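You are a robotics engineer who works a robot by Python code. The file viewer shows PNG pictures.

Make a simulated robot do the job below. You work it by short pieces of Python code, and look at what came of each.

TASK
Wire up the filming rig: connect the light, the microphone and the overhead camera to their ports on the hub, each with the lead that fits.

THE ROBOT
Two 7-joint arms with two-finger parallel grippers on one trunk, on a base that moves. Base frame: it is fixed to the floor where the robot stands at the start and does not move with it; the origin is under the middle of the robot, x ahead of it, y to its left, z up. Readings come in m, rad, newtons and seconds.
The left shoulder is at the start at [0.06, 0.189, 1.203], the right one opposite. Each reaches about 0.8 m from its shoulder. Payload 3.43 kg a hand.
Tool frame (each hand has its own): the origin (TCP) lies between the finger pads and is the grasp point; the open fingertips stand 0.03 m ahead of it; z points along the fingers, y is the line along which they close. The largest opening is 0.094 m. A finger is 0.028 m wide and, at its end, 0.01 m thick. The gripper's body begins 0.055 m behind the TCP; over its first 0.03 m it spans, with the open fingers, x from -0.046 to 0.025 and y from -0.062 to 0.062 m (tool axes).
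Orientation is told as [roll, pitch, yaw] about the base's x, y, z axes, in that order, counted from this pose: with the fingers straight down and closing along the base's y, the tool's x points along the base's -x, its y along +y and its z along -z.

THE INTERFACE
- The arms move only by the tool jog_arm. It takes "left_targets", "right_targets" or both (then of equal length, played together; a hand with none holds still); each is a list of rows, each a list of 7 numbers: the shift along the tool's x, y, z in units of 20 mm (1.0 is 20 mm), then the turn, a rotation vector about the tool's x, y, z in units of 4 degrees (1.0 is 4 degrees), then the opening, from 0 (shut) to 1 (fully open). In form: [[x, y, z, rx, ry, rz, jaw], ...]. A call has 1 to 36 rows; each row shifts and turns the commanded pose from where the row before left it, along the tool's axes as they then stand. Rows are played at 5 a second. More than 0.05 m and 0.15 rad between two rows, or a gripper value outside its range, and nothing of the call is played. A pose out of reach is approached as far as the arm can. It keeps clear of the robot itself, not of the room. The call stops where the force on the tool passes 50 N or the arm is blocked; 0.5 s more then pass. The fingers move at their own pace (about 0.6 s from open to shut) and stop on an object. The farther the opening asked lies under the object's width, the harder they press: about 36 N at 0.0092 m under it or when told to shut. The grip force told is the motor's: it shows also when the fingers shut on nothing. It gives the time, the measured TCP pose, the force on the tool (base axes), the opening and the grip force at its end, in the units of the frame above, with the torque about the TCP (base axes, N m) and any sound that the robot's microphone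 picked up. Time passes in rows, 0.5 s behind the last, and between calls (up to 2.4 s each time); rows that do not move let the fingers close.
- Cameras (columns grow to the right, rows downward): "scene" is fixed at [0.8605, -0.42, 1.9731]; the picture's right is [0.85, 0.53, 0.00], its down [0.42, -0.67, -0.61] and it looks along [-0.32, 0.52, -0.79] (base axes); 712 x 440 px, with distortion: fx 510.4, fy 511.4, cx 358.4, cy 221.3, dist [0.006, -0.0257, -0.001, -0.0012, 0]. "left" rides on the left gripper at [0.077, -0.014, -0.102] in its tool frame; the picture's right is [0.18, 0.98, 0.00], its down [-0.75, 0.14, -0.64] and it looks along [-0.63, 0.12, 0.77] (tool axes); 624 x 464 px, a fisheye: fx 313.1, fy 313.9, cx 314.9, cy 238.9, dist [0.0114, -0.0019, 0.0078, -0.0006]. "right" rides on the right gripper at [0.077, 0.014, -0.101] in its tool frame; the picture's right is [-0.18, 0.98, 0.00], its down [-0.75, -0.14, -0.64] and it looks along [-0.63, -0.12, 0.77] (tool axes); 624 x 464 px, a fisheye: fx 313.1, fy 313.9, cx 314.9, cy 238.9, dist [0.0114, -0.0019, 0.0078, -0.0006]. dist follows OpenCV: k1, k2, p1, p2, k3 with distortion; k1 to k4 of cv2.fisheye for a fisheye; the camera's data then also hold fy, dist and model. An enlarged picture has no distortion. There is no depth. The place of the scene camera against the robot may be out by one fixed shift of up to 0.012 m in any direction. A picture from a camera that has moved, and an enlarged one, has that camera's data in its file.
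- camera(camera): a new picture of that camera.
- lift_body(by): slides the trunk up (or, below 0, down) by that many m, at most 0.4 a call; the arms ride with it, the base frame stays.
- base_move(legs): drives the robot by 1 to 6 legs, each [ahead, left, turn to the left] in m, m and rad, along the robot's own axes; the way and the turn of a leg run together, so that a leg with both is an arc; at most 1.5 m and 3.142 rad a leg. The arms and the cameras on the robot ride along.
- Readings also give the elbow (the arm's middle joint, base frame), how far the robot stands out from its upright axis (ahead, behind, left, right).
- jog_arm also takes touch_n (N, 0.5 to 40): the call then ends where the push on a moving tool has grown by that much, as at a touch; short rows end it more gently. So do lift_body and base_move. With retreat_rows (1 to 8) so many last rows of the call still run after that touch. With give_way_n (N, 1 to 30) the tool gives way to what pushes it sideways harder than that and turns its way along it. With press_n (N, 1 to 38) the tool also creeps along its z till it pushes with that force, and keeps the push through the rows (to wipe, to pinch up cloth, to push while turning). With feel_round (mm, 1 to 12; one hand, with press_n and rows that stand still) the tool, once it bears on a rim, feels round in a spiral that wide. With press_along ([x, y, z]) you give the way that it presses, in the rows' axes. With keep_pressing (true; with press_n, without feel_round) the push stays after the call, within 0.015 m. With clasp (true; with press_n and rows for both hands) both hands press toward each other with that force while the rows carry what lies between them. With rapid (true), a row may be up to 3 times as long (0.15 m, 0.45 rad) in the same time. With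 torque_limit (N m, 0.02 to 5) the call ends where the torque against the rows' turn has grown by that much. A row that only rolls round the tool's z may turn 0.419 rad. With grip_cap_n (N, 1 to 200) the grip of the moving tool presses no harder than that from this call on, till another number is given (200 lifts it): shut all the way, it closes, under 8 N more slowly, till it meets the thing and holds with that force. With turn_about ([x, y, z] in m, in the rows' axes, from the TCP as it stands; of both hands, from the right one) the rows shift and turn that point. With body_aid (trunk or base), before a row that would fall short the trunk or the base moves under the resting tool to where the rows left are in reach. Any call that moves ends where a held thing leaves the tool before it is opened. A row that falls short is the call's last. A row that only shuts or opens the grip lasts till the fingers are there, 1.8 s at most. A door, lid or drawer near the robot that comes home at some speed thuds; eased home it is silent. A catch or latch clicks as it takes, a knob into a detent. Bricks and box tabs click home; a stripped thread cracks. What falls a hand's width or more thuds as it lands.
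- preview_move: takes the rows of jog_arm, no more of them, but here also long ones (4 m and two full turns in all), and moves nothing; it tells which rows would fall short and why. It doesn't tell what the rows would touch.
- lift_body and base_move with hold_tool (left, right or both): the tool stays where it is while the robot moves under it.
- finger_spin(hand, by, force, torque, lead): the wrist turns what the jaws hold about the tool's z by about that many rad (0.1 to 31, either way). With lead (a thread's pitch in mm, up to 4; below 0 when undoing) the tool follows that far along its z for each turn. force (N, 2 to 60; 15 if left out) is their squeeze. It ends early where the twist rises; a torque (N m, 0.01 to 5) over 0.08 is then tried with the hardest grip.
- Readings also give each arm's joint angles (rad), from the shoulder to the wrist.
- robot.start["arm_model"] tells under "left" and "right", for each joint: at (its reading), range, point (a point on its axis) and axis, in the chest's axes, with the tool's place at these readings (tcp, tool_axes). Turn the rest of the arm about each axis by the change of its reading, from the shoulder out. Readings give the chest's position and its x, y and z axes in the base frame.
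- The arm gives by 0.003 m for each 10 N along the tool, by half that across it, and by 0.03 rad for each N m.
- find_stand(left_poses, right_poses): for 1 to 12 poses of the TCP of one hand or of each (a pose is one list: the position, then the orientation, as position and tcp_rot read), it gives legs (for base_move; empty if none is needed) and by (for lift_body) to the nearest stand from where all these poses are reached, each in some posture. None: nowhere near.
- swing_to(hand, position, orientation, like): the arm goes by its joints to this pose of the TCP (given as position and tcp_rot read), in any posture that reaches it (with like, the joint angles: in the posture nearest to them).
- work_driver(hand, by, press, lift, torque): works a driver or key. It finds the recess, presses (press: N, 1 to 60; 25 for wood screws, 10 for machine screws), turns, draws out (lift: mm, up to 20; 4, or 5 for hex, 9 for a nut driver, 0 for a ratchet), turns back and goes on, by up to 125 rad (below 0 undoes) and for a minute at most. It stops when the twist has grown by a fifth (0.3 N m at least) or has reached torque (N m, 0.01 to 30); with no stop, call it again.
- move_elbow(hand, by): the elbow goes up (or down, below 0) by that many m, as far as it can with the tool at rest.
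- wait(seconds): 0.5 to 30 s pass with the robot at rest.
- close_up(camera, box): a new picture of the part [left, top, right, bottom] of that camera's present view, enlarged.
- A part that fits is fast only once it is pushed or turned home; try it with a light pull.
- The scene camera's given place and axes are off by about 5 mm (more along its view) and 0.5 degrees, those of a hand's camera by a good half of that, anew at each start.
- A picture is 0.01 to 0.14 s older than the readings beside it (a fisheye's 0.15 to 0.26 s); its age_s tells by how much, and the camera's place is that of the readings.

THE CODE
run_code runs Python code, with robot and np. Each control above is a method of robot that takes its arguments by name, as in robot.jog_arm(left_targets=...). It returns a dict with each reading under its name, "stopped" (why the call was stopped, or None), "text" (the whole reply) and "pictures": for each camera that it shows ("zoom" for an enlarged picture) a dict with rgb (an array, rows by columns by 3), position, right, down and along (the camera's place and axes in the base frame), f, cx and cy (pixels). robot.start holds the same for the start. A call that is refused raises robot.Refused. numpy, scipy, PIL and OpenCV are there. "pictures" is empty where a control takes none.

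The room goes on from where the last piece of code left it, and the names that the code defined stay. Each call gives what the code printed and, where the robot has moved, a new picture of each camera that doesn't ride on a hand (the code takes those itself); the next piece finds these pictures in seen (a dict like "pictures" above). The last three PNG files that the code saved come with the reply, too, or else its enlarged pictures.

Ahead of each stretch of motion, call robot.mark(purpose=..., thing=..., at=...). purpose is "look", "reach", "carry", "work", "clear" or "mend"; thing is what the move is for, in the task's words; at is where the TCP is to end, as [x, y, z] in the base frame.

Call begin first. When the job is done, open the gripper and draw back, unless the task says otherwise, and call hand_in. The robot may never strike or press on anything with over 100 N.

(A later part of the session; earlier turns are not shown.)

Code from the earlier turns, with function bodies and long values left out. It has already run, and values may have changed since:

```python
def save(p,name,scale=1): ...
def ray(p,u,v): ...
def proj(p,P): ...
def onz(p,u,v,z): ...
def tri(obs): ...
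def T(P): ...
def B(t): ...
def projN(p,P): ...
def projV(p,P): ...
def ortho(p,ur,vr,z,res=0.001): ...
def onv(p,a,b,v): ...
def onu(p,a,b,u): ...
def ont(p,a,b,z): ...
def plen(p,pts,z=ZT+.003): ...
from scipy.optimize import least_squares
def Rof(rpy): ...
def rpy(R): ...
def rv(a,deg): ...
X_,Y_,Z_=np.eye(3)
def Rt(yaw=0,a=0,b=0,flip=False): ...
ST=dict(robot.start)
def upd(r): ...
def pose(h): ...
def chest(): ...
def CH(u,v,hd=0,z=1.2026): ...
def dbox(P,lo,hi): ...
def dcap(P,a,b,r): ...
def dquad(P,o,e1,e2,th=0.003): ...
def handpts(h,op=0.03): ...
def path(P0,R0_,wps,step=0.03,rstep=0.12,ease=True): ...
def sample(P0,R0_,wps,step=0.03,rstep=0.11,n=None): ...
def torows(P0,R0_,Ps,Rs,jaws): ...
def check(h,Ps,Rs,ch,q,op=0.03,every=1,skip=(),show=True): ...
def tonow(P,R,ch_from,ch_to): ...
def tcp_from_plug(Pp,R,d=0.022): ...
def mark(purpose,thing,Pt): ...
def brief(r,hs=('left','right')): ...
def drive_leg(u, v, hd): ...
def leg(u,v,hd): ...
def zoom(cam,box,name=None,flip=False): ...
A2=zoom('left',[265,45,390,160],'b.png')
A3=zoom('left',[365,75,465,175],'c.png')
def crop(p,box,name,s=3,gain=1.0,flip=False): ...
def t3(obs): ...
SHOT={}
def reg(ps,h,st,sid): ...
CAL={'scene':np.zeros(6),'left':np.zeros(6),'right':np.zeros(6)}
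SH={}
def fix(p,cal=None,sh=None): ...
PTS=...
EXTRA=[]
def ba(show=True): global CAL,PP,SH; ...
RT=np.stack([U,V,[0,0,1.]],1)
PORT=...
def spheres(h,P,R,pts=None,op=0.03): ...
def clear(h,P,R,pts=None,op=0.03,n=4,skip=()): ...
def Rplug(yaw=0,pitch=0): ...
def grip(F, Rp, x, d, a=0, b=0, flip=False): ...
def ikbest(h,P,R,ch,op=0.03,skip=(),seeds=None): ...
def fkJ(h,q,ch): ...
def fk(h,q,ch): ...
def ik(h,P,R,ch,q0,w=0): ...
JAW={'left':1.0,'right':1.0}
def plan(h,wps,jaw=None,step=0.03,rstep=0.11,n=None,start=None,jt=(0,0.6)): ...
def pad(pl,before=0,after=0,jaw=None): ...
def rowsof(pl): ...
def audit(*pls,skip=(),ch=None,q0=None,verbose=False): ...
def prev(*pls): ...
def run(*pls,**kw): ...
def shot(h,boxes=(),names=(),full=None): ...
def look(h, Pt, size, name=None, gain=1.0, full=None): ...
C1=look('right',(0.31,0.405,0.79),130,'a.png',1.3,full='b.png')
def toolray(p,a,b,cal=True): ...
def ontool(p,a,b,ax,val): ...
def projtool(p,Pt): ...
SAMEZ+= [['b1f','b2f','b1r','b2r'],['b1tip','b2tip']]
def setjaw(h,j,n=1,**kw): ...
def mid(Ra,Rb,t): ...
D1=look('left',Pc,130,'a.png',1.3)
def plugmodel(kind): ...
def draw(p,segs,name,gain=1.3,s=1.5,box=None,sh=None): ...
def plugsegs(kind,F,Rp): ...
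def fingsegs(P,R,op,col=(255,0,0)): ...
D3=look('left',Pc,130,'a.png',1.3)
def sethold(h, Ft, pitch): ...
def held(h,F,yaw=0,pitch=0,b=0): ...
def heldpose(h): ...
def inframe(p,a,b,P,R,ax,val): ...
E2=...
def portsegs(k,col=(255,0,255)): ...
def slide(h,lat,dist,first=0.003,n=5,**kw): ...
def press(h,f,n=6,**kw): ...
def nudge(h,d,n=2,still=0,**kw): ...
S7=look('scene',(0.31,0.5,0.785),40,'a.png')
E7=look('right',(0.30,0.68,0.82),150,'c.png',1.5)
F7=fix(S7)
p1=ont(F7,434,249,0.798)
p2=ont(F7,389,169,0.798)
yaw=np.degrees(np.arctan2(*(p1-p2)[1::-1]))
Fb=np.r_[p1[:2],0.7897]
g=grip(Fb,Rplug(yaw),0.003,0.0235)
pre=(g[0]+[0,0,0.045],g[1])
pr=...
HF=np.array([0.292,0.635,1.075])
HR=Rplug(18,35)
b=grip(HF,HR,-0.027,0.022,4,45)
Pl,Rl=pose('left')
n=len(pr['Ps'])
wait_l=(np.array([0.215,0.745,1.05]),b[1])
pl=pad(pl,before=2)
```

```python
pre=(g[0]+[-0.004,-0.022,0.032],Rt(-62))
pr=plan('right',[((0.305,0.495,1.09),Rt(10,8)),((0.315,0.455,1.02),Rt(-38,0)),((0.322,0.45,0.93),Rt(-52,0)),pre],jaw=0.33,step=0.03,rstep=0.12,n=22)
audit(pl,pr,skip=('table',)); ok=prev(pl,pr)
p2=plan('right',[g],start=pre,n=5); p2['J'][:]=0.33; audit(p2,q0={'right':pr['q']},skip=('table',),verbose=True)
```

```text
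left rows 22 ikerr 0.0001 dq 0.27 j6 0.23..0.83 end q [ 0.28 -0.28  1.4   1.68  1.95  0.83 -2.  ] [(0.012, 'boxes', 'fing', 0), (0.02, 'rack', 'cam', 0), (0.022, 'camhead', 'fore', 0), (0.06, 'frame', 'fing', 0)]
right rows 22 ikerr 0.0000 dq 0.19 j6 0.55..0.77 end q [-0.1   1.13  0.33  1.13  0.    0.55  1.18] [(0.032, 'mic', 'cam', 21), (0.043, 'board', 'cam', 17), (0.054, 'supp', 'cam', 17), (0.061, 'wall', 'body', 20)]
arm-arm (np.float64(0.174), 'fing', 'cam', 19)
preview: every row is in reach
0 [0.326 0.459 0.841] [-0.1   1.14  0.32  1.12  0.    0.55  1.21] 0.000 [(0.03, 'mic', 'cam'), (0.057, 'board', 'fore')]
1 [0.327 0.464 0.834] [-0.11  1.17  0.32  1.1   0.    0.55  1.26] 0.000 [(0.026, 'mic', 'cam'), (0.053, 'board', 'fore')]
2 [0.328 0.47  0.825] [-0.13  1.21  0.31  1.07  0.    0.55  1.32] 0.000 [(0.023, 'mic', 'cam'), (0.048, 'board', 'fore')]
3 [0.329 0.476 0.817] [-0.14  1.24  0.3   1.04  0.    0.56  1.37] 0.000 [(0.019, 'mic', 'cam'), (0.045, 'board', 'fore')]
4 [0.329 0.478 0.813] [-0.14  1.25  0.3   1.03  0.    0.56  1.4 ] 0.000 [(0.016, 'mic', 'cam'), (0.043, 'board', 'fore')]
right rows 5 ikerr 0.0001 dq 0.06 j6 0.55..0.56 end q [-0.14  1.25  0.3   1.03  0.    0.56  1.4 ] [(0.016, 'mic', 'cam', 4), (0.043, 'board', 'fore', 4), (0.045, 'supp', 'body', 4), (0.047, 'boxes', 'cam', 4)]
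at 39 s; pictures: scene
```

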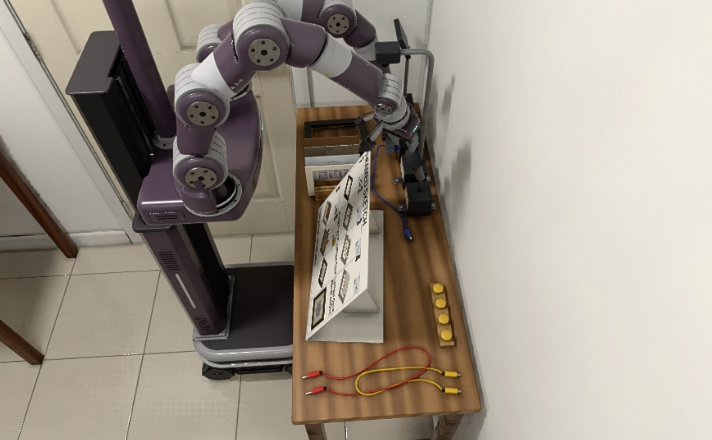

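```python
mark('reach','blue camera lead, second plug',g[0])
r=run(pl,pr)
G1=look('right',Fb+[-0.004,0.012,0],110,'a.png',1.4)
G2=look('left',PORT['hcam']-[0.03,0.03,0],150,'b.png',1.4,full='c.png')
```

```text
t 44.4 stopped None
left [0.2118 0.7476 1.051 ] F [-0.1752 -0.2435  1.1   ] op 0.0428 grip 0.0 q [0.302, -0.333, 1.443, 1.655, 1.899, 0.836, -1.953]
right [0.3277 0.4566 0.8451] F [ 0.3216 -1.0939 -0.6   ] op 0.0307 grip 0.0 q [-0.099, 1.122, 0.346, 1.115, -0.003, 0.552, 1.185]
chest [-0.2091  0.5973  1.2117] hd 0.02
["left joints allow a turn about the tool's z of: [1.047, -5.236]", "right joints allow a turn about the tool's z of: [1.745, -4.189]"]
 err [-0.0032  0.0026  0.001 ] [-0.28  0.15  0.1 ]
 err [ 0.0026  0.0002 -0.0001] [-0.12 -0.26  0.07]
at 44 s; pictures: scene, a.png, c.png, b.png
```

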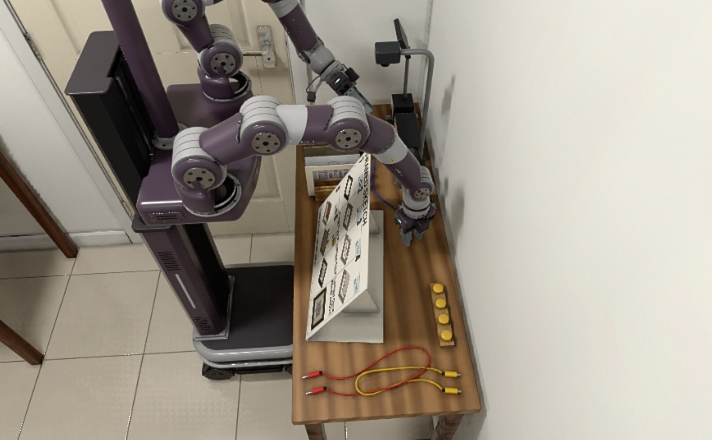

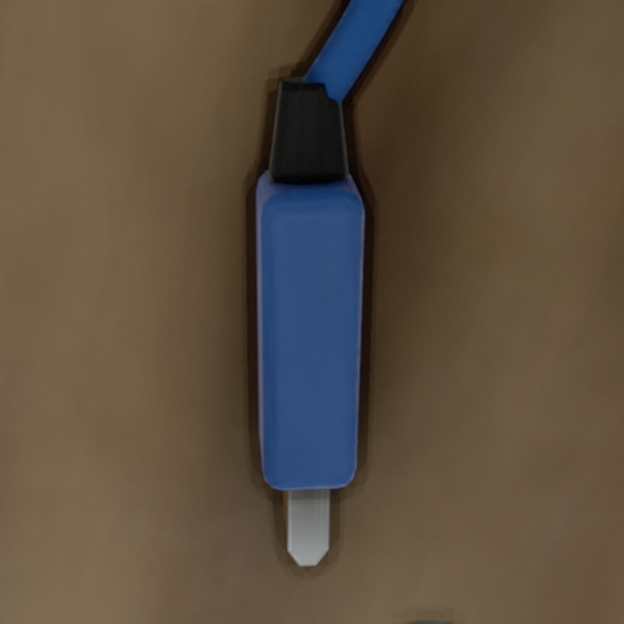

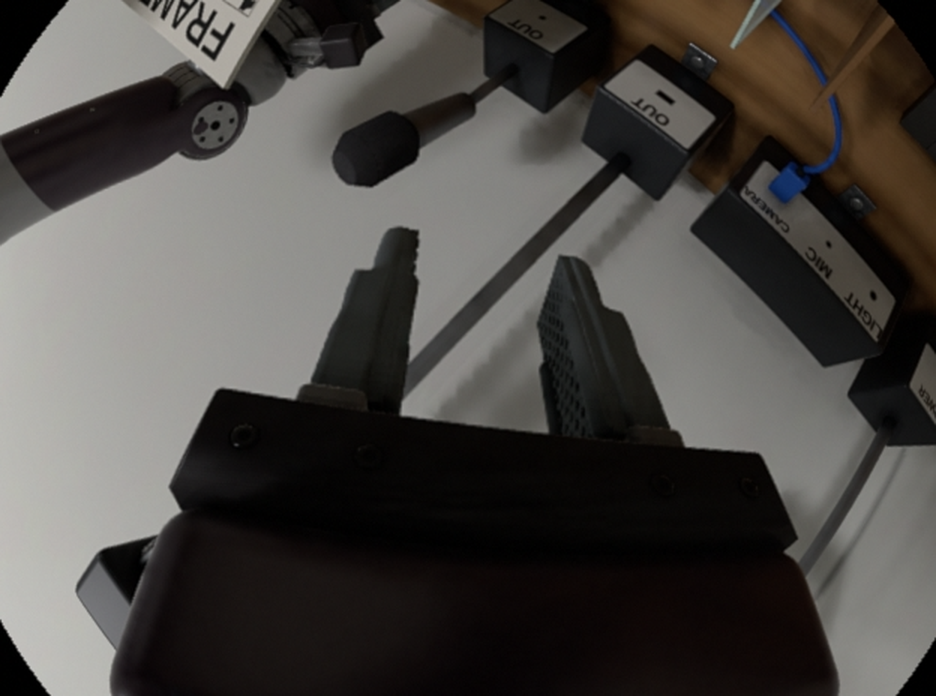

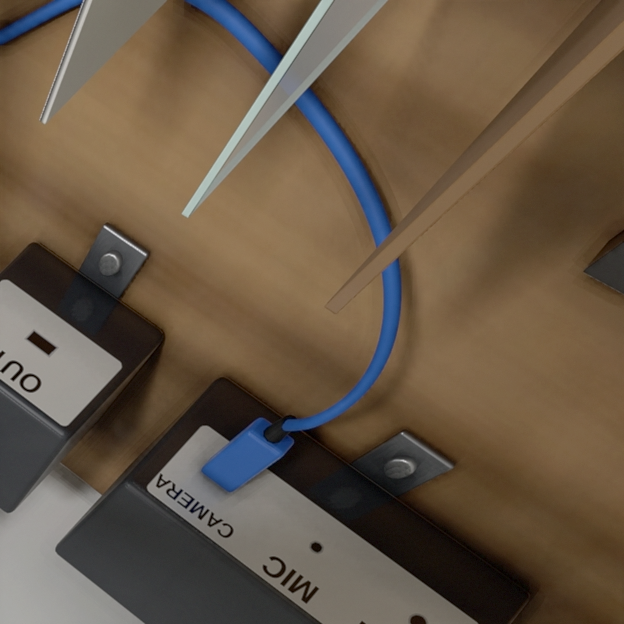

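```python
G3=look('left',(0.3287,0.66,0.826),170,'a.png',1.4); G4=look('left',(0.3287,0.885,0.826),110,'b.png',1.4)
print(projV(fix(G3),np.array([B(PORT[k]) for k in('mic','cam')]+[PP['sc']])),projV(fix(G4),np.array([B(PORT[k]) for k in('hmic','hlight')]+[PP['sh']])))
```

```text
[[150.4368 154.2798]
 [369.9568 319.4633]
 [448.6273 220.9223]] [[177.5479 300.8137]
 [309.8169 399.4522]
 [275.9894 195.7915]]
at 44 s; pictures: a.png, b.png
```

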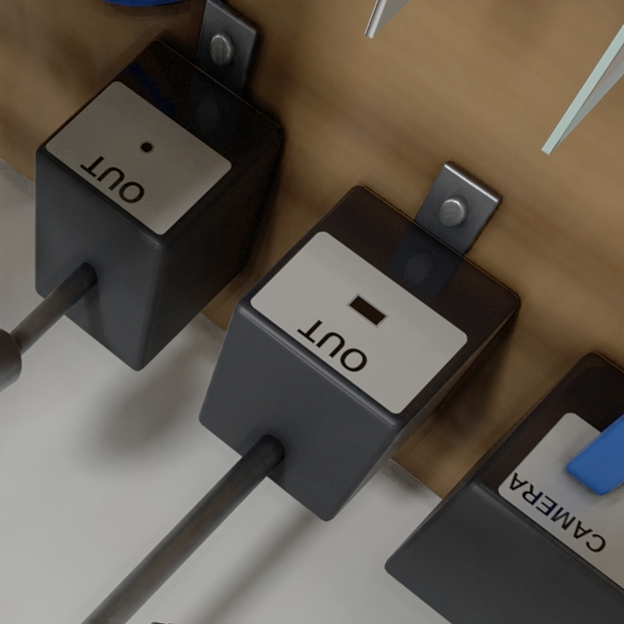

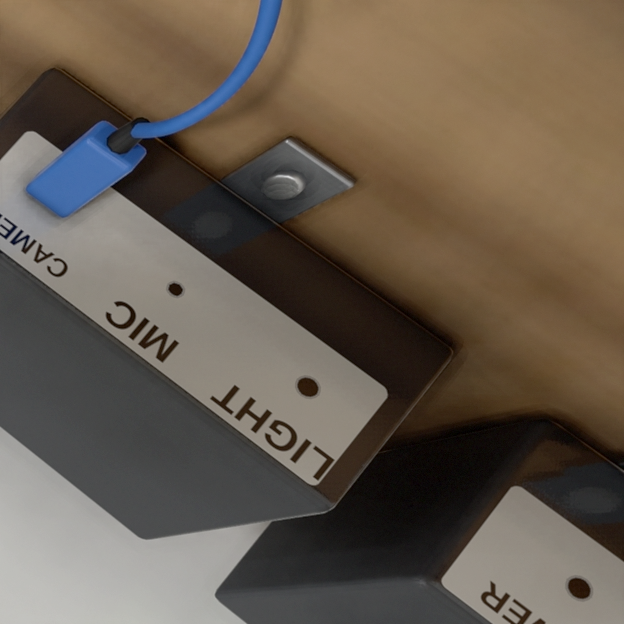

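```python
PTS['pm']+=[(G3,146.5,147),(E7,77,195)]; PTS['pc']+=[(G3,367,310),(G2,41,342),(E7,260,366)]
PTS['sm']+=[(G3,219,51),(E7,89,109)]; PTS['sc']+=[(G3,452,214),(E7,264,291)]; PTS['sh']+=[(G4,284,187)]
PTS['phm']=[(A2,337,314),(G4,176,289.5)]; PTS['phl']=[(A2,490,356),(G4,308,386.5)]; PTS['pl']=[(A3,332,337),(G4,579.5,587.5)]
PTS['phc']=[(A2,177,269),(E2,247,352)]
PTS['glass'].append((G3,546,152)); PTS['sketch'].append((G3,370,37))
PTS['b3f']=[(G1,309,487),(S7,434,249)]; PTS['b3r']=[(G1,312,205),(S7,388,169)]
SAMEZ[4]=['pm','pc','phm','phl','pl','phc']; SAMEZ[-2]=['b1f','b2f','b1r','b2r','b3f','b3r']
FING=[(D3,221,61,1,-1,0.0323),(D3,560,121,1,1,0.0323),(D3,491,348,-1,1,0.0323),(D1,131,268,1,-1,0.0424),(D1,556,343,1,1,0.0424),(D1,483,556,-1,1,0.0424),(C1,306,515,1,-1,0.0308),(C1,594,462,1,1,0.0308)]
def fing_res(cal,sh,P):
    r=[]
    for p,a,b,sx,sy,op in FING:
        t,R=SHOT[p['sid']]; r.append((proj(fix(p,cal,{}),t+R@np.array([sx*0.0138,sy*(op/2+0.001),0.0297]))-(a,b))/4)
    return np.concatenate(r)
def face_res(cal,sh,P):
    n=SAMEZ[4]; d=P['pl']-P['pm']; nn=np.array([d[1],-d[0],0]); nn/=np.linalg.norm(nn)
    return np.array([(P[k]-P['pm'])@nn/0.0003 for k in n])
EXTRA[:]=[fing_res,face_res]
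import inspect
def ba(show=True):
    global CAL,SH,PP
    names=list(PTS); sids=sorted({p['sid'] for o in PTS.values() for p,_,_ in o if p['cam']!='scene'})
    x0=np.r_[CAL['scene'],CAL['left'],CAL['right'],np.concatenate([SH.get(s,np.zeros(6)) for s in sids]),np.concatenate([tri([(fix(p),a,b) for p,a,b in PTS[n]])[0] for n in names])]
    def un(x):
        cal=dict(scene=x[:6],left=x[6:12],right=x[12:18]); sh={s:x[18+6*i:24+6*i] for i,s in enumerate(sids)}
        return cal,sh,dict(zip(names,x[18+6*len(sids):].reshape(-1,3)))
    def f(x,det=False):
        cal,sh,P=un(x); r=[cal['scene']/np.r_[[.008]*3,[.008]*3],cal['left']/np.r_[[.002]*3,[.004]*3],cal['right']/np.r_[[.002]*3,[.004]*3]]
        r+=[sh[s]/np.r_[[.001]*3,[.003]*3] for s in sids]; cache={}
        for n in names:
            for p,a,b in PTS[n]:
                if id(p) not in cache: cache[id(p)]=fix(p,cal,sh)
                e=proj(cache[id(p)],P[n])-(a,b); r.append(e/(1.0 if 'model' in p else 1.5))
                if det and np.abs(e).max()>3: print('  res',n,p['sid'],e.round(1))
        for g in SAMEZ: z=np.array([P[n][2] for n in g]); r.append((z-z.mean())/0.0005)
        for fn in EXTRA: r.append(np.atleast_1d(fn(cal,sh,P)))
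        return np.concatenate(r)
    s=least_squares(f,x0,x_scale=0.003,loss='soft_l1',f_scale=2.0); CAL,SH,PP=un(s.x); f(s.x,True)
    for k in CAL: print(k,CAL[k])
    if show:
        for k in SH: print(k,RT.T@SH[k][:3],SH[k][3:])
        for n in names: print(n,T(PP[n]))
ba(); print(fing_res(CAL,SH,PP)*4)
```

```text
scene [-0.0011  0.0015 -0.0015 -0.006   0.0009  0.0067]
left [-0.0023 -0.0029 -0.0006  0.001   0.0022  0.0023]
right [-0.0018 -0.0018  0.0004 -0.0004 -0.0006  0.0049]
L0 [ 0.0004  0.0003 -0.0005] [0.0021 0.0006 0.0003]
L1 [-0.0012 -0.0005 -0.0008] [-0.0014 -0.0006 -0.0003]
L_28 [0.0002 0.0003 0.0001] [ 0.0007 -0.0001  0.0004]
L_29 [0.0003 0.0002 0.    ] [ 0.0001  0.0008 -0.0008]
L_30 [ 0.0002 -0.0002  0.0001] [ 0.0004 -0.0004 -0.0011]
R0 [-0.0003 -0.0002 -0.0002] [-0.0005  0.0005 -0.0005]
R1 [ 0.0002 -0.0005  0.0007] [-0.001   0.0018 -0.0005]
R_1 [ 0.0001  0.0005 -0.0002] [ 0.0005  0.0002 -0.0006]
R_16 [-0.0001 -0.0001 -0.0001] [-0.0004 -0.0001  0.0001]
R_26 [0.0003 0.0007 0.0005] [ 0.0028  0.001  -0.0001]
R_27 [-0.0002 -0.0005  0.0003] [-0.0002 -0.0001  0.0001]
r1 [0.024  0.0966 0.7853]
r2 [0.033  0.0584 0.7853]
r1b [0.0712 0.1072 0.7851]
r2b [0.0804 0.0685 0.7846]
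corner [-0.0005 -0.0037  0.7739]
sm [0.3176 0.5977 0.7863]
sc [0.3177 0.7076 0.786 ]
sh [0.3175 0.8569 0.7861]
sl [0.318  1.0014 0.786 ]
glass [0.1995 0.7426 0.9111]
sketch [0.2002 0.703  0.9108]
mat [0.2009 0.6655 0.9108]
plate [0.2628 0.5908 0.7838]
bfar [0.2211 0.5961 1.0442]
bnear [0.1821 0.1789 1.0443]
pm [0.3297 0.5976 0.8255]
pc [0.3295 0.7074 0.8256]
plateN [0.0312 0.1915 0.7838]
b1tip [0.2953 0.4219 0.7951]
b2tip [0.3356 0.4229 0.7951]
b1f [0.2953 0.4131 0.7964]
b2f [0.3355 0.4139 0.7966]
b1r [0.2955 0.3861 0.7964]
b2r [0.3359 0.3872 0.7965]
phm [0.3295 0.8569 0.8257]
phl [0.3294 0.9068 0.8256]
pl [0.3294 1.0013 0.8256]
phc [0.3295 0.807  0.8256]
b3f [0.3282 0.4818 0.796 ]
b3r [0.3195 0.5068 0.7966]
[ -5.2203  -5.092   -3.151   -5.5704  -3.202  -10.0366   0.3232   8.4126   5.2862   8.1976   5.3061   8.7957   2.0793  -2.6923  -1.1754  -0.095 ]
at 44 s; pictures: none, as the robot has not moved
```

```python
for k,n in dict(mic='pm',cam='pc',hcam='phc',hmic='phm',hlight='phl',light='pl').items(): PORT[k]=np.array([0.3297,T(PP[n])[1]+0.0005,0.8257])
ZT=0.780
Fb=np.array([0.3283,0.4820,0.7883]); g=grip(Fb,Rplug(-67),0.0035,0.0237)
P0,R0_=pose('right')
pr=plan('right',[(g[0]+[-0.001,-0.004,0.014],mid(R0_,g[1],0.7)),g],start=(P0-[0.0013,0,0],R0_),n=5); audit(pr,skip=('table',))
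r=run(pr,touch_n=6)
G5=look('right',Fb+[-0.004,0.012,0.003],110,'a.png',1.4)
for z in(0.0145,0.0155): print(ontool(G5,312,450,2,z))
print('front in tool',pose('right')[1].T@(Fb-pose('right')[0]))
```

```text
right rows 5 ikerr 0.0001 dq 0.04 j6 0.56..0.57 end q [-0.14  1.26  0.31  1.    0.    0.57  1.31] [(0.021, 'mic', 'cam', 2), (0.042, 'board', 'fore', 4), (0.045, 'boxes', 'body', 4), (0.048, 'supp', 'body', 4)]
t 46.5 stopped None
right [0.3297 0.4785 0.8128] F [-0.6622  0.107   0.5   ] op 0.0307 grip 0.1 q [-0.143, 1.25, 0.314, 1.011, 0.005, 0.572, 1.306]
chest [-0.2089  0.5974  1.2117] hd 0.02
["right joints allow a turn about the tool's z of: [1.571, -4.189]"]
 err [ 0.     -0.0003  0.0008] [0.13 0.43 0.2 ]
[ 0.0094 -0.0001  0.0145]
[ 0.0088 -0.0002  0.0155]
front in tool [0.0036 0.0002 0.0245]
at 46 s; pictures: scene, a.png
```

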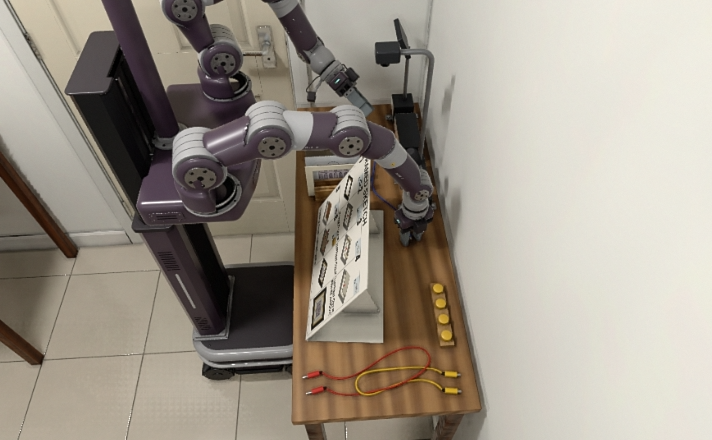

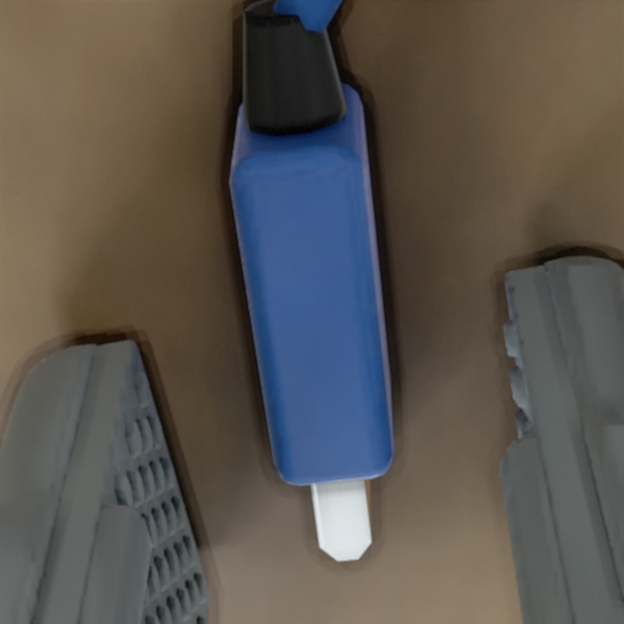

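```python
r=setjaw('right',0.0)
G6=look('right',Fb+[-0.004,0.012,0.003],110,'a.png',1.4)
print('before',ontool(G5,338,482,2,0.0165),ontool(G5,297,160,2,0.0165))
HF=np.array([0.292,0.635,1.075]); HR=Rplug(18,35); HB=45
a=grip(HF,HR,0.0045,0.0245,0,HB-90); b=grip(HF,HR,-0.027,0.0225,6,HB); bpre=(b[0]-b[1][:,2]*0.045,b[1])
P0,R0_=pose('right')
pr=plan('right',[((0.322,0.478,0.85),Rt(-52)),((0.312,0.488,0.92),Rt(-45)),((0.305,0.505,1.0),Rt(-40)),((0.303,0.545,1.065),Rt(-10,14,-16)),a],step=0.03,rstep=0.11)
n=len(pr['Ps']); pl=pad(plan('left',[bpre],n=6),before=n-6)
audit(pl,pr,skip=('table',)); prev(pl,pr)
print([round(float(np.linalg.norm(P+R@np.array([0.042,0,0.0245])-[0.292,0.807,0.826])),3) for P,R in zip(pr['Ps'],pr['Rs'])])
```

```text
t 47.0 stopped None
right [0.3282 0.4778 0.8134] F [ 0.2435 -0.1752  0.2   ] op 0.0086 grip 36.5 q [-0.143, 1.243, 0.321, 1.019, 0.002, 0.557, 1.307]
chest [-0.209   0.5974  1.2116] hd 0.02
["right joints allow a turn about the tool's z of: [1.571, -4.189]"]
before [0.0049 0.0012 0.0165] [0.0318 0.0033 0.0165]
left rows 24 ikerr 0.0001 dq 0.09 j6 0.72..0.84 end q [-0.07 -0.28  1.18  1.86  2.35  0.72 -2.08] [(0.046, 'board', 'fing', 23), (0.05, 'camhead', 'body', 23), (0.098, 'campost', 'body', 23), (0.103, 'rack', 'fing', 0)]
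right rows 24 ikerr 0.0001 dq 0.27 j6 0.40..0.93 end q [-0.11  0.29  0.9   1.23  1.33  0.93 -1.45] [(0.02, 'board', 'cam', 5), (0.026, 'mic', 'cam', 0), (0.046, 'boxes', 'body', 0), (0.047, 'supp', 'cam', 4)]
arm-arm (np.float64(0.047), 'fing', 'body', 23)
preview: every row is in reach
[0.294, 0.294, 0.296, 0.296, 0.296, 0.299, 0.305, 0.311, 0.316, 0.319, 0.322, 0.323, 0.324, 0.323, 0.321, 0.319, 0.316, 0.314, 0.311, 0.307, 0.303, 0.299, 0.295, 0.292]
at 47 s; pictures: scene, a.png
```

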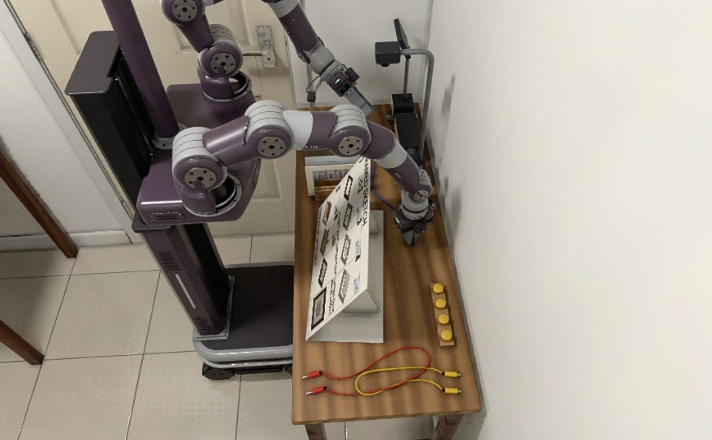

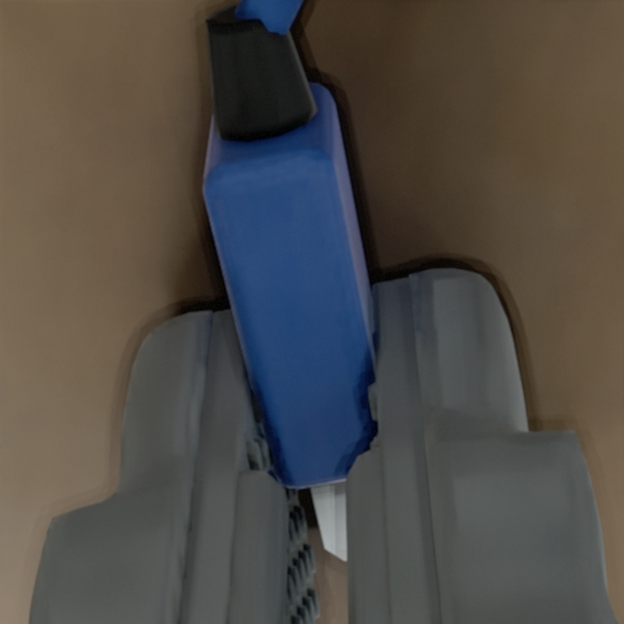

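```python
FA=ontool(G6,315,486,2,0.0168); print(FA, ontool(G6,268,166,2,0.0168))
FA=np.array([FA[0]-0.0006,0,0.025])
HR=Rplug(16,35); HB=51
a=grip(HF,HR,FA[0],FA[2],0,HB-90); b=grip(HF,HR,-0.027,0.0225,6,HB); bpre=(b[0]-b[1][:,2]*0.045,b[1])
pr=plan('right',[((0.321,0.478,0.85),Rt(-54)),((0.314,0.486,0.92),Rt(-48)),((0.308,0.503,1.0),Rt(-42)),((0.303,0.545,1.065),Rt(-10,14,-14)),a],step=0.03,rstep=0.11)
n=len(pr['Ps']); pl=pad(plan('left',[bpre],n=7),before=n-7)
audit(pl,pr,skip=('table',))
if prev(pl,pr):
    mark('carry','blue camera lead, second plug, to the left hand',a[0])
    r=run(pl,pr)
    Pc=HF-HR[:,0]*0.02
    D1b=look('left',Pc,130); D2b=look('right',Pc,160)
    Pa,Ra=pose('right'); Pb,Rb=pose('left'); Fp=Pa+Ra@FA; Rp=np.stack([-Ra[:,0],-Ra[:,2],-Ra[:,1]],1)
    segs=plugsegs('blue',Fp,Rp)+fingsegs(Pa,Ra,0.0088)+fingsegs(Pb,Rb,ST['left_opening'],(255,255,0))
    draw(D1b,segs,'a.png'); draw(D2b,segs,'b.png')
```

```text
[0.0049 0.0007 0.0168] [0.0322 0.0025 0.0168]
left rows 23 ikerr 0.0000 dq 0.05 j6 0.84..0.85 end q [ 0.05 -0.28  1.3   1.72  2.1   0.85 -1.96] [(0.049, 'board', 'fing', 22), (0.053, 'camhead', 'body', 22), (0.1, 'campost', 'body', 22), (0.102, 'mic', 'fing', 22)]
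right rows 23 ikerr 0.0001 dq 0.28 j6 0.39..0.77 end q [-0.15  0.18  0.96  1.28  1.35  0.77 -1.41] [(0.025, 'board', 'cam', 5), (0.025, 'mic', 'cam', 1), (0.047, 'boxes', 'body', 0), (0.05, 'supp', 'body', 0)]
arm-arm (np.float64(0.047), 'fing', 'body', 22)
preview: every row is in reach
t 52.0 stopped None
left [0.2276 0.671  1.0914] F [-0.2207  0.0357 -0.2   ] op 0.0428 grip 0.1 q [0.042, -0.166, 1.082, 1.878, 2.152, 0.881, -2.025]
right [0.2917 0.6183 1.0927] F [-0.1654 -0.7434 -0.4   ] op 0.0086 grip 35.5 q [-0.154, 0.169, 0.925, 1.307, 1.346, 0.775, -1.391]
chest [-0.2098  0.5981  1.2005] hd 0.02
["left joints allow a turn about the tool's z of: [1.047, -5.061]", "right joints allow a turn about the tool's z of: [4.538, -1.92]"]
 err [0.0001 0.0002 0.0013] [0.14 0.2  0.09]
 err [ 0.0027  0.0005 -0.0007] [ 0.3   0.02 -0.31]
at 52 s; pictures: scene, a.png, b.png
```

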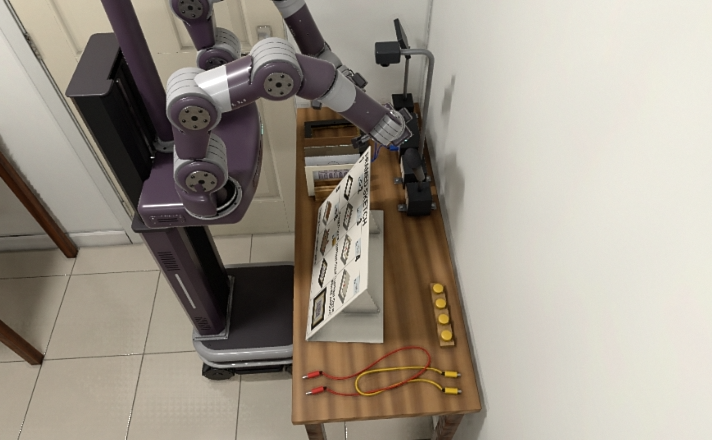

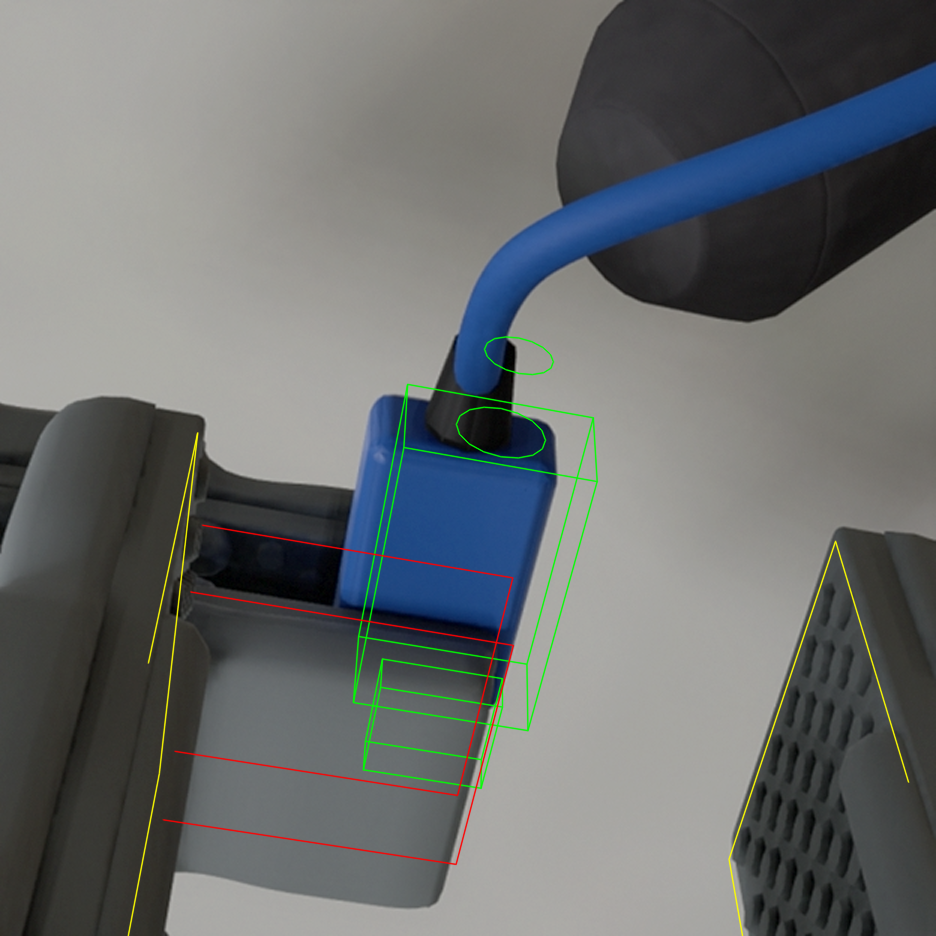

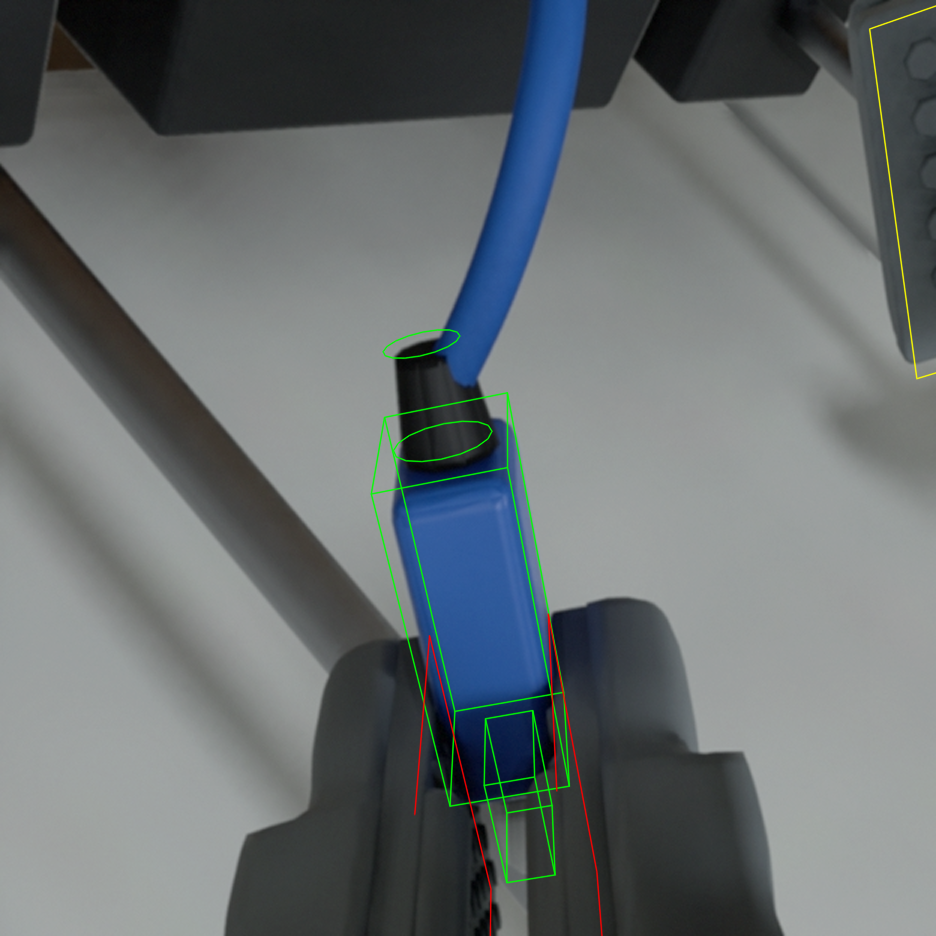

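```python
def dens(pts,n=20):
    pts=np.array(pts,float); return np.concatenate([np.linspace(a,b,n) for a,b in zip(pts[:-1],pts[1:])])
def curve3(p1,c1,p2,c2):
    q1,q2=fix(p1),fix(p2); out=[]; d2=dens(c2)
    for a in c1:
        best=min((tri([(q1,*a),(q2,*b)]) for b in d2),key=lambda x:x[1][0]); out.append((T(best[0]),best[1][0]))
    return out
RpB=Rp if Rp[:,2]@(-Rb[:,2])>0 else Rp@rv(X_,180)
cl=np.array([(478,385),(480,335),(495,290),(540,245),(620,203),(700,170),(820,130),(936,90)])/1.5
cr=np.array([(462,375),(470,350),(505,270),(530,190),(545,110),(558,0)])/1.5
for P,e in curve3(D2b,cr,D1b,cl): print(RpB.T@(P-Fp),e)
P,e=tri([(fix(D1b),487/1.5,352/1.5),(fix(D2b),433/1.5,357/1.5)]); print('boot end',RpB.T@(T(P)-Fp),e)
print('rear face edge',[inframe(D1b,a/1.5,b/1.5,Fp,RpB,2,0.0045) for a,b in[(370,448),(556,478),(340,600),(518,630)]])
```

```text
[-0.0336 -0.0031  0.0029] 0.0001
[-0.0352 -0.0034  0.0039] 0.0
[-0.0404 -0.0043  0.0075] 0.0
[-0.0452 -0.0043  0.0102] 0.0
[-0.0495 -0.0029  0.0121] 0.0
[-0.0551  0.0015  0.014 ] 0.0
boot end [-0.0354 -0.0028  0.0009] [0.0003, 0.0003]
rear face edge [array([-0.0269, -0.0112,  0.0045]), array([-0.0271,  0.0051,  0.0045]), array([-0.0108, -0.0114,  0.0045]), array([-0.0107,  0.0053,  0.0045])]
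at 52 s; pictures: none, as the robot has not moved
```

```python
Fp2=Fp+RpB@np.array([0,-0.0031,0.0003])
b=grip(Fp2,RpB,-0.0274,0.0225,5,0); print(Rb.T@(b[0]-Pb))
mark('reach','blue camera lead, second plug, from the right hand',b[0])
pl=plan('left',[b],n=5,jaw=0.34); audit(pl); r=run(pl,touch_n=4)
Pc=Fp2-RpB[:,0]*0.02
D3b=look('left',Pc,130,'a.png',1.3); D4b=look('right',Pc,160,'b.png',1.3)
Pb,Rb=pose('left'); Pa,Ra=pose('right'); print('plug front in B',Rb.T@(Fp2-Pb)); print('B finger corners in A',[Ra.T@(Pb+Rb@np.array([-0.014,s*0.016,z])-Pa) for s in(-1,) for z in(0.03,0.0)])
```

```text
[-0.0011 -0.0009  0.0469]
left rows 5 ikerr 0.0001 dq 0.04 j6 0.83..0.87 end q [-0.06 -0.02  1.08  1.71  2.22  0.83 -2.01] [(0.039, 'board', 'fing', 2), (0.05, 'camhead', 'body', 2), (0.057, 'mic', 'fing', 4), (0.098, 'campost', 'body', 0)]
t 54.4 stopped None
left [0.2579 0.6411 1.0707] F [ 0.0326 -0.6395  0.6   ] op 0.0318 grip 0.0 q [-0.058, -0.026, 1.094, 1.712, 2.218, 0.843, -2.023]
chest [-0.2093  0.5981  1.2005] hd 0.02
["left joints allow a turn about the tool's z of: [1.047, -5.061]"]
 err [-0.0002 -0.0006 -0.0006] [-0.13 -0.31 -0.57]
plug front in B [-0.028   0.0006  0.0243]
B finger corners in A [array([ 0.0179, -0.0061,  0.0051]), array([0.0205, 0.0238, 0.0054])]
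at 54 s; pictures: scene, a.png, b.png
```

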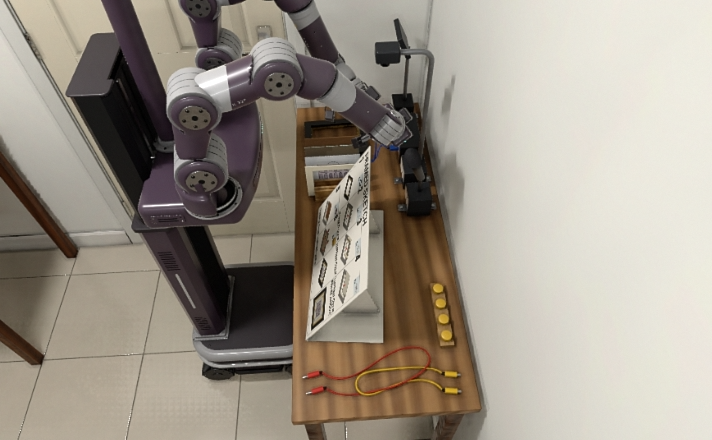

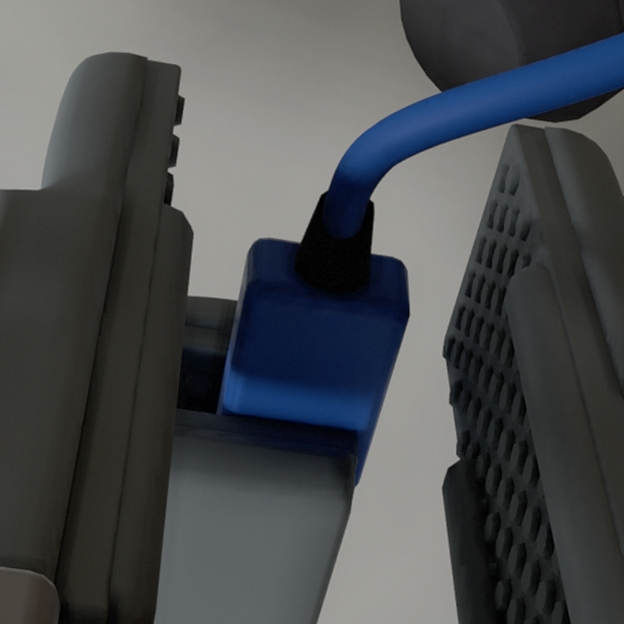

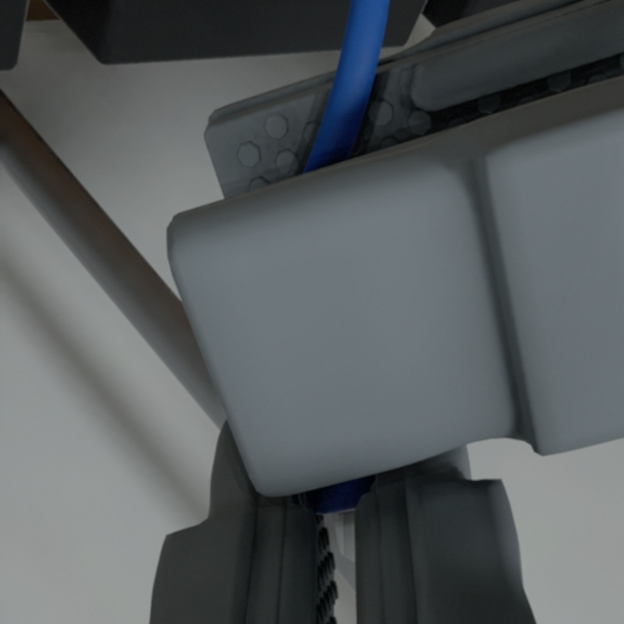

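```python
c=[ontool(D3b,a_,b_,2,0.018) for a_,b_ in[(243,290),(409,316)]]; fl=[ontool(D3b,a_,b_,2,0.03) for a_,b_ in[(181,66),(514,126)]]; print(c,fl)
dy=(c[0][1]+c[1][1])/2-(fl[0][1]+fl[1][1])/2; print(dy)
r=upd(robot.jog_arm(left_targets=[[-0.06,float(np.clip(dy,-0.002,0.002))/0.02,0,0,0,0,0.34],[0,0,0,0,0,0,0]])); JAW['left']=0; brief(r)
Pb,Rb=pose('left'); Pa,Ra=pose('right'); print('plug front in B',Rb.T@(Fp2-Pb),np.degrees(np.arcsin((Rb.T@RpB[:,0])[2])))
Ft=Rb.T@(Fp2-Pb); sethold('left',(Ft[0],0,Ft[2]),5.0)
def retreatA(Pret,Rret):
    Pa,Ra=pose('right'); P1=Pa-Ra[:,0]*0.0015
    pr=plan('right',[(Pa-Ra[:,2]*0.028-Ra[:,0]*0.003,Ra),(Pa-Ra[:,2]*0.055-Ra[:,0]*0.003,mid(Ra,Rret,0.3)),(Pret,Rret)],start=(P1,Ra),step=0.025)
    pr['P0']=Pa; pr['Ps']=np.r_[[P1,P1],pr['Ps']]; pr['Rs']=np.r_[[Ra,Ra],pr['Rs']]; pr['J']=np.array([0.4]*len(pr['Ps'])); return pr
Pret=np.array([0.295,0.50,1.125]); Rret=Rt(40,22,0); pr=retreatA(Pret,Rret)
hold=pad(plan('left',[pose('left')],n=1),after=len(pr['Ps'])-1); audit(hold,pr)
pre=held('left',PORT['cam']-[0.0105+0.006,0,0]); fin=held('left',PORT['cam'])
wps=[held('left',(0.29,0.67,1.02),10,24,44),held('left',(0.297,0.695,0.94),4,8,32),held('left',(0.305,0.706,0.87),0,0,12),pre]
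pl=plan('left',wps+[fin],step=0.025,rstep=0.09)
for cu,cv in((-0.285,0.6),(-0.285,0.53),(-0.3,0.53),(-0.3,0.48)):
    ch=CH(cu,cv,0,1.2005); ql,e,er=ik('left',Pb,Rb,ch,ST['left_joint angles']); qr,e2,er2=ik('right',Pret,Rret,ch,pr['q']); print(cu,cv,ql.round(2),'%.3f'%e,qr.round(2),'%.3f'%e2,clear('left',Pb,Rb,fk('left',ql,ch)[2],0.016,2))
    audit(pl,ch=ch,q0={'left':ql},skip=('table','boxes'))
```

```text
[array([-0.0025, -0.0075,  0.018 ]), array([-0.0025,  0.0093,  0.018 ])] [array([ 0.014 , -0.0166,  0.03  ]), array([0.0138, 0.0169, 0.03  ])]
0.0007587424069522581
t 55.1 stopped None
left [0.2584 0.6422 1.071 ] F [0.6979 0.1137 0.8   ] op 0.0158 grip 36.3 q [-0.054, -0.023, 1.091, 1.71, 2.211, 0.841, -2.018]
right [0.292  0.6182 1.0926] F [-0.0455  0.2792  0.2   ] op 0.0086 grip 36.1 q [-0.152, 0.168, 0.925, 1.309, 1.344, 0.775, -1.389]
chest [-0.2095  0.5981  1.2005] hd 0.02
["left joints allow a turn about the tool's z of: [1.222, -5.061]"]
plug front in B [-0.0272 -0.0003  0.0249] 4.83243418666053
left rows 11 ikerr 0.0000 dq 0.01 j6 0.84..0.84 end q [-0.05 -0.02  1.09  1.7   2.2   0.84 -2.01] [(0.041, 'board', 'fing', 0), (0.053, 'camhead', 'wrist', 0), (0.06, 'mic', 'fing', 0), (0.1, 'campost', 'body', 0)]
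right rows 11 ikerr 0.0001 dq 0.15 j6 0.63..0.81 end q [-0.11  0.12  0.63  1.46  0.36  0.63 -0.85] [(0.045, 'mic', 'fing', 0), (0.058, 'board', 'cam', 0), (0.081, 'camhead', 'body', 0), (0.082, 'supp', 'cam', 0)]
arm-arm (np.float64(0.031), 'body', 'body', 0)
-0.285 0.6 [-0.05  0.23  0.95  1.45  2.08  0.76 -1.84] 0.000 [-0.08  0.41  0.51  1.16  0.31  0.77 -0.81] 0.000 [(0.04, 'board', 'fing'), (0.053, 'camhead', 'wrist')]
left rows 16 ikerr 0.0001 dq 0.18 j6 0.52..0.75 end q [-0.16  1.29  0.11  1.04 -0.02  0.61  0.18] [(0.015, 'camhead', 'fore', 11), (0.018, 'rack', 'cam', 14), (0.03, 'campost', 'body', 15), (0.041, 'board', 'fing', 0)]
-0.285 0.53 [ 0.15  0.26  0.91  1.46  1.88  0.85 -1.79] 0.000 [-0.23  0.47  0.47  1.12  0.25  0.76 -0.62] 0.000 [(0.04, 'board', 'fing'), (0.053, 'camhead', 'wrist')]
left rows 16 ikerr 0.0001 dq 0.17 j6 0.52..0.84 end q [-0.02  1.23  0.21  1.02 -0.    0.6   0.02] [(0.014, 'camhead', 'fore', 11), (0.018, 'rack', 'cam', 14), (0.03, 'campost', 'body', 15), (0.041, 'board', 'fing', 0)]
-0.3 0.53 [ 0.14  0.31  0.88  1.41  1.86  0.84 -1.75] 0.000 [-0.22  0.53  0.43  1.05  0.24  0.8  -0.61] 0.000 [(0.04, 'board', 'fing'), (0.053, 'camhead', 'wrist')]
left rows 16 ikerr 0.0001 dq 0.15 j6 0.58..0.83 end q [-0.02  1.3   0.17  0.92 -0.    0.67  0.02] [(0.018, 'rack', 'cam', 14), (0.021, 'camhead', 'fore', 11), (0.03, 'campost', 'body', 15), (0.041, 'board', 'fing', 0)]
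-0.3 0.48 [ 0.27  0.35  0.84  1.39  1.72  0.9  -1.71] 0.000 [-0.32  0.6   0.39  0.99  0.19  0.81 -0.48] 0.000 [(0.04, 'board', 'fing'), (0.053, 'camhead', 'wrist')]
left rows 16 ikerr 0.0001 dq 0.14 j6 0.61..0.89 end q [ 0.07  1.28  0.22  0.87  0.01  0.68 -0.08] [(0.018, 'rack', 'cam', 14), (0.023, 'camhead', 'fore', 11), (0.03, 'campost', 'body', 15), (0.041, 'board', 'fing', 0)]
at 55 s; pictures: scene
```

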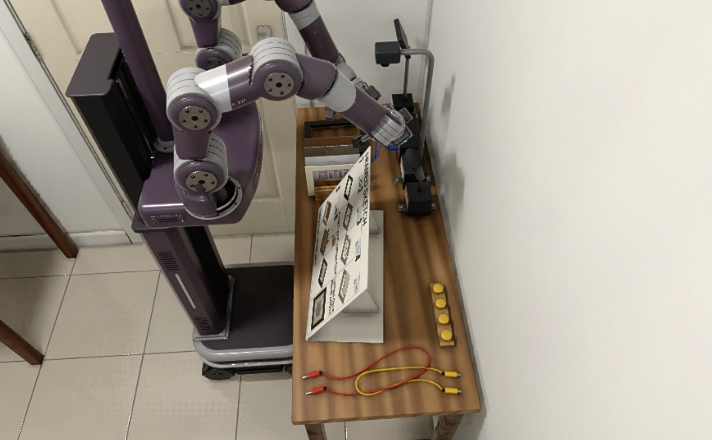

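```python
if prev(pr):
    mark('clear','blue camera lead, passed to the left hand',Pret)
    r=run(pr)
    D7b=look('right',heldpose('left')[0]-RpB[:,0]*0.008,70)
    F,Rp=heldpose('left'); Pb,Rb=pose('left'); draw(D7b,plugsegs('blue',F,Rp)+fingsegs(Pb,Rb,0.0157),'a.png')
    mark('carry','blue camera lead, second plug, to the overhead camera port',pre[0])
    r=upd(robot.base_move(legs=[leg(-0.303,0.535,0)],hold_tool='both')); brief(r)
    wps=[held('left',(0.29,0.67,1.02),10,24,45),held('left',(0.295,0.695,0.94),4,8,36),held('left',(0.303,0.704,0.868),0,0,20),pre]
    pl=plan('left',wps,step=0.025,rstep=0.09); audit(pl,skip=('table','boxes')); prev(pl)
    E8=look('right',(0.27,0.7,0.92),230,'b.png',1.4)
```

```text
preview: every row is in reach
t 58.3 stopped None
right [0.2943 0.5007 1.1229] F [-0.091   0.5583  0.4   ] op 0.0378 grip 0.1 q [-0.11, 0.101, 0.648, 1.48, 0.372, 0.62, -0.866]
chest [-0.2095  0.598   1.2005] hd 0.02
["right joints allow a turn about the tool's z of: [3.84, -2.094]"]
 err [-0.0007  0.0007 -0.0021] [ 0.08 -0.01  0.19]
t 61.3 stopped None
left [0.2619 0.6429 1.0699] F [ 0.3345 -0.7336  0.8   ] op 0.0158 grip 36.6 q [0.127, 0.302, 0.887, 1.412, 1.873, 0.833, -1.756]
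right [0.2952 0.5021 1.1224] F [ 0.091  -0.5583  0.4   ] op 0.0378 grip 0.1 q [-0.218, 0.52, 0.438, 1.066, 0.25, 0.785, -0.632]
chest [-0.2999  0.5346  1.2017] hd 0.11
left rows 16 ikerr 0.0000 dq 0.14 j6 0.59..0.83 end q [-0.03  1.22  0.24  1.   -0.01  0.6   0.04] [(0.018, 'rack', 'cam', 15), (0.031, 'camhead', 'fore', 11), (0.043, 'board', 'fing', 0), (0.046, 'campost', 'body', 15)]
preview: every row is in reach
at 61 s; pictures: scene, a.png, b.png
```

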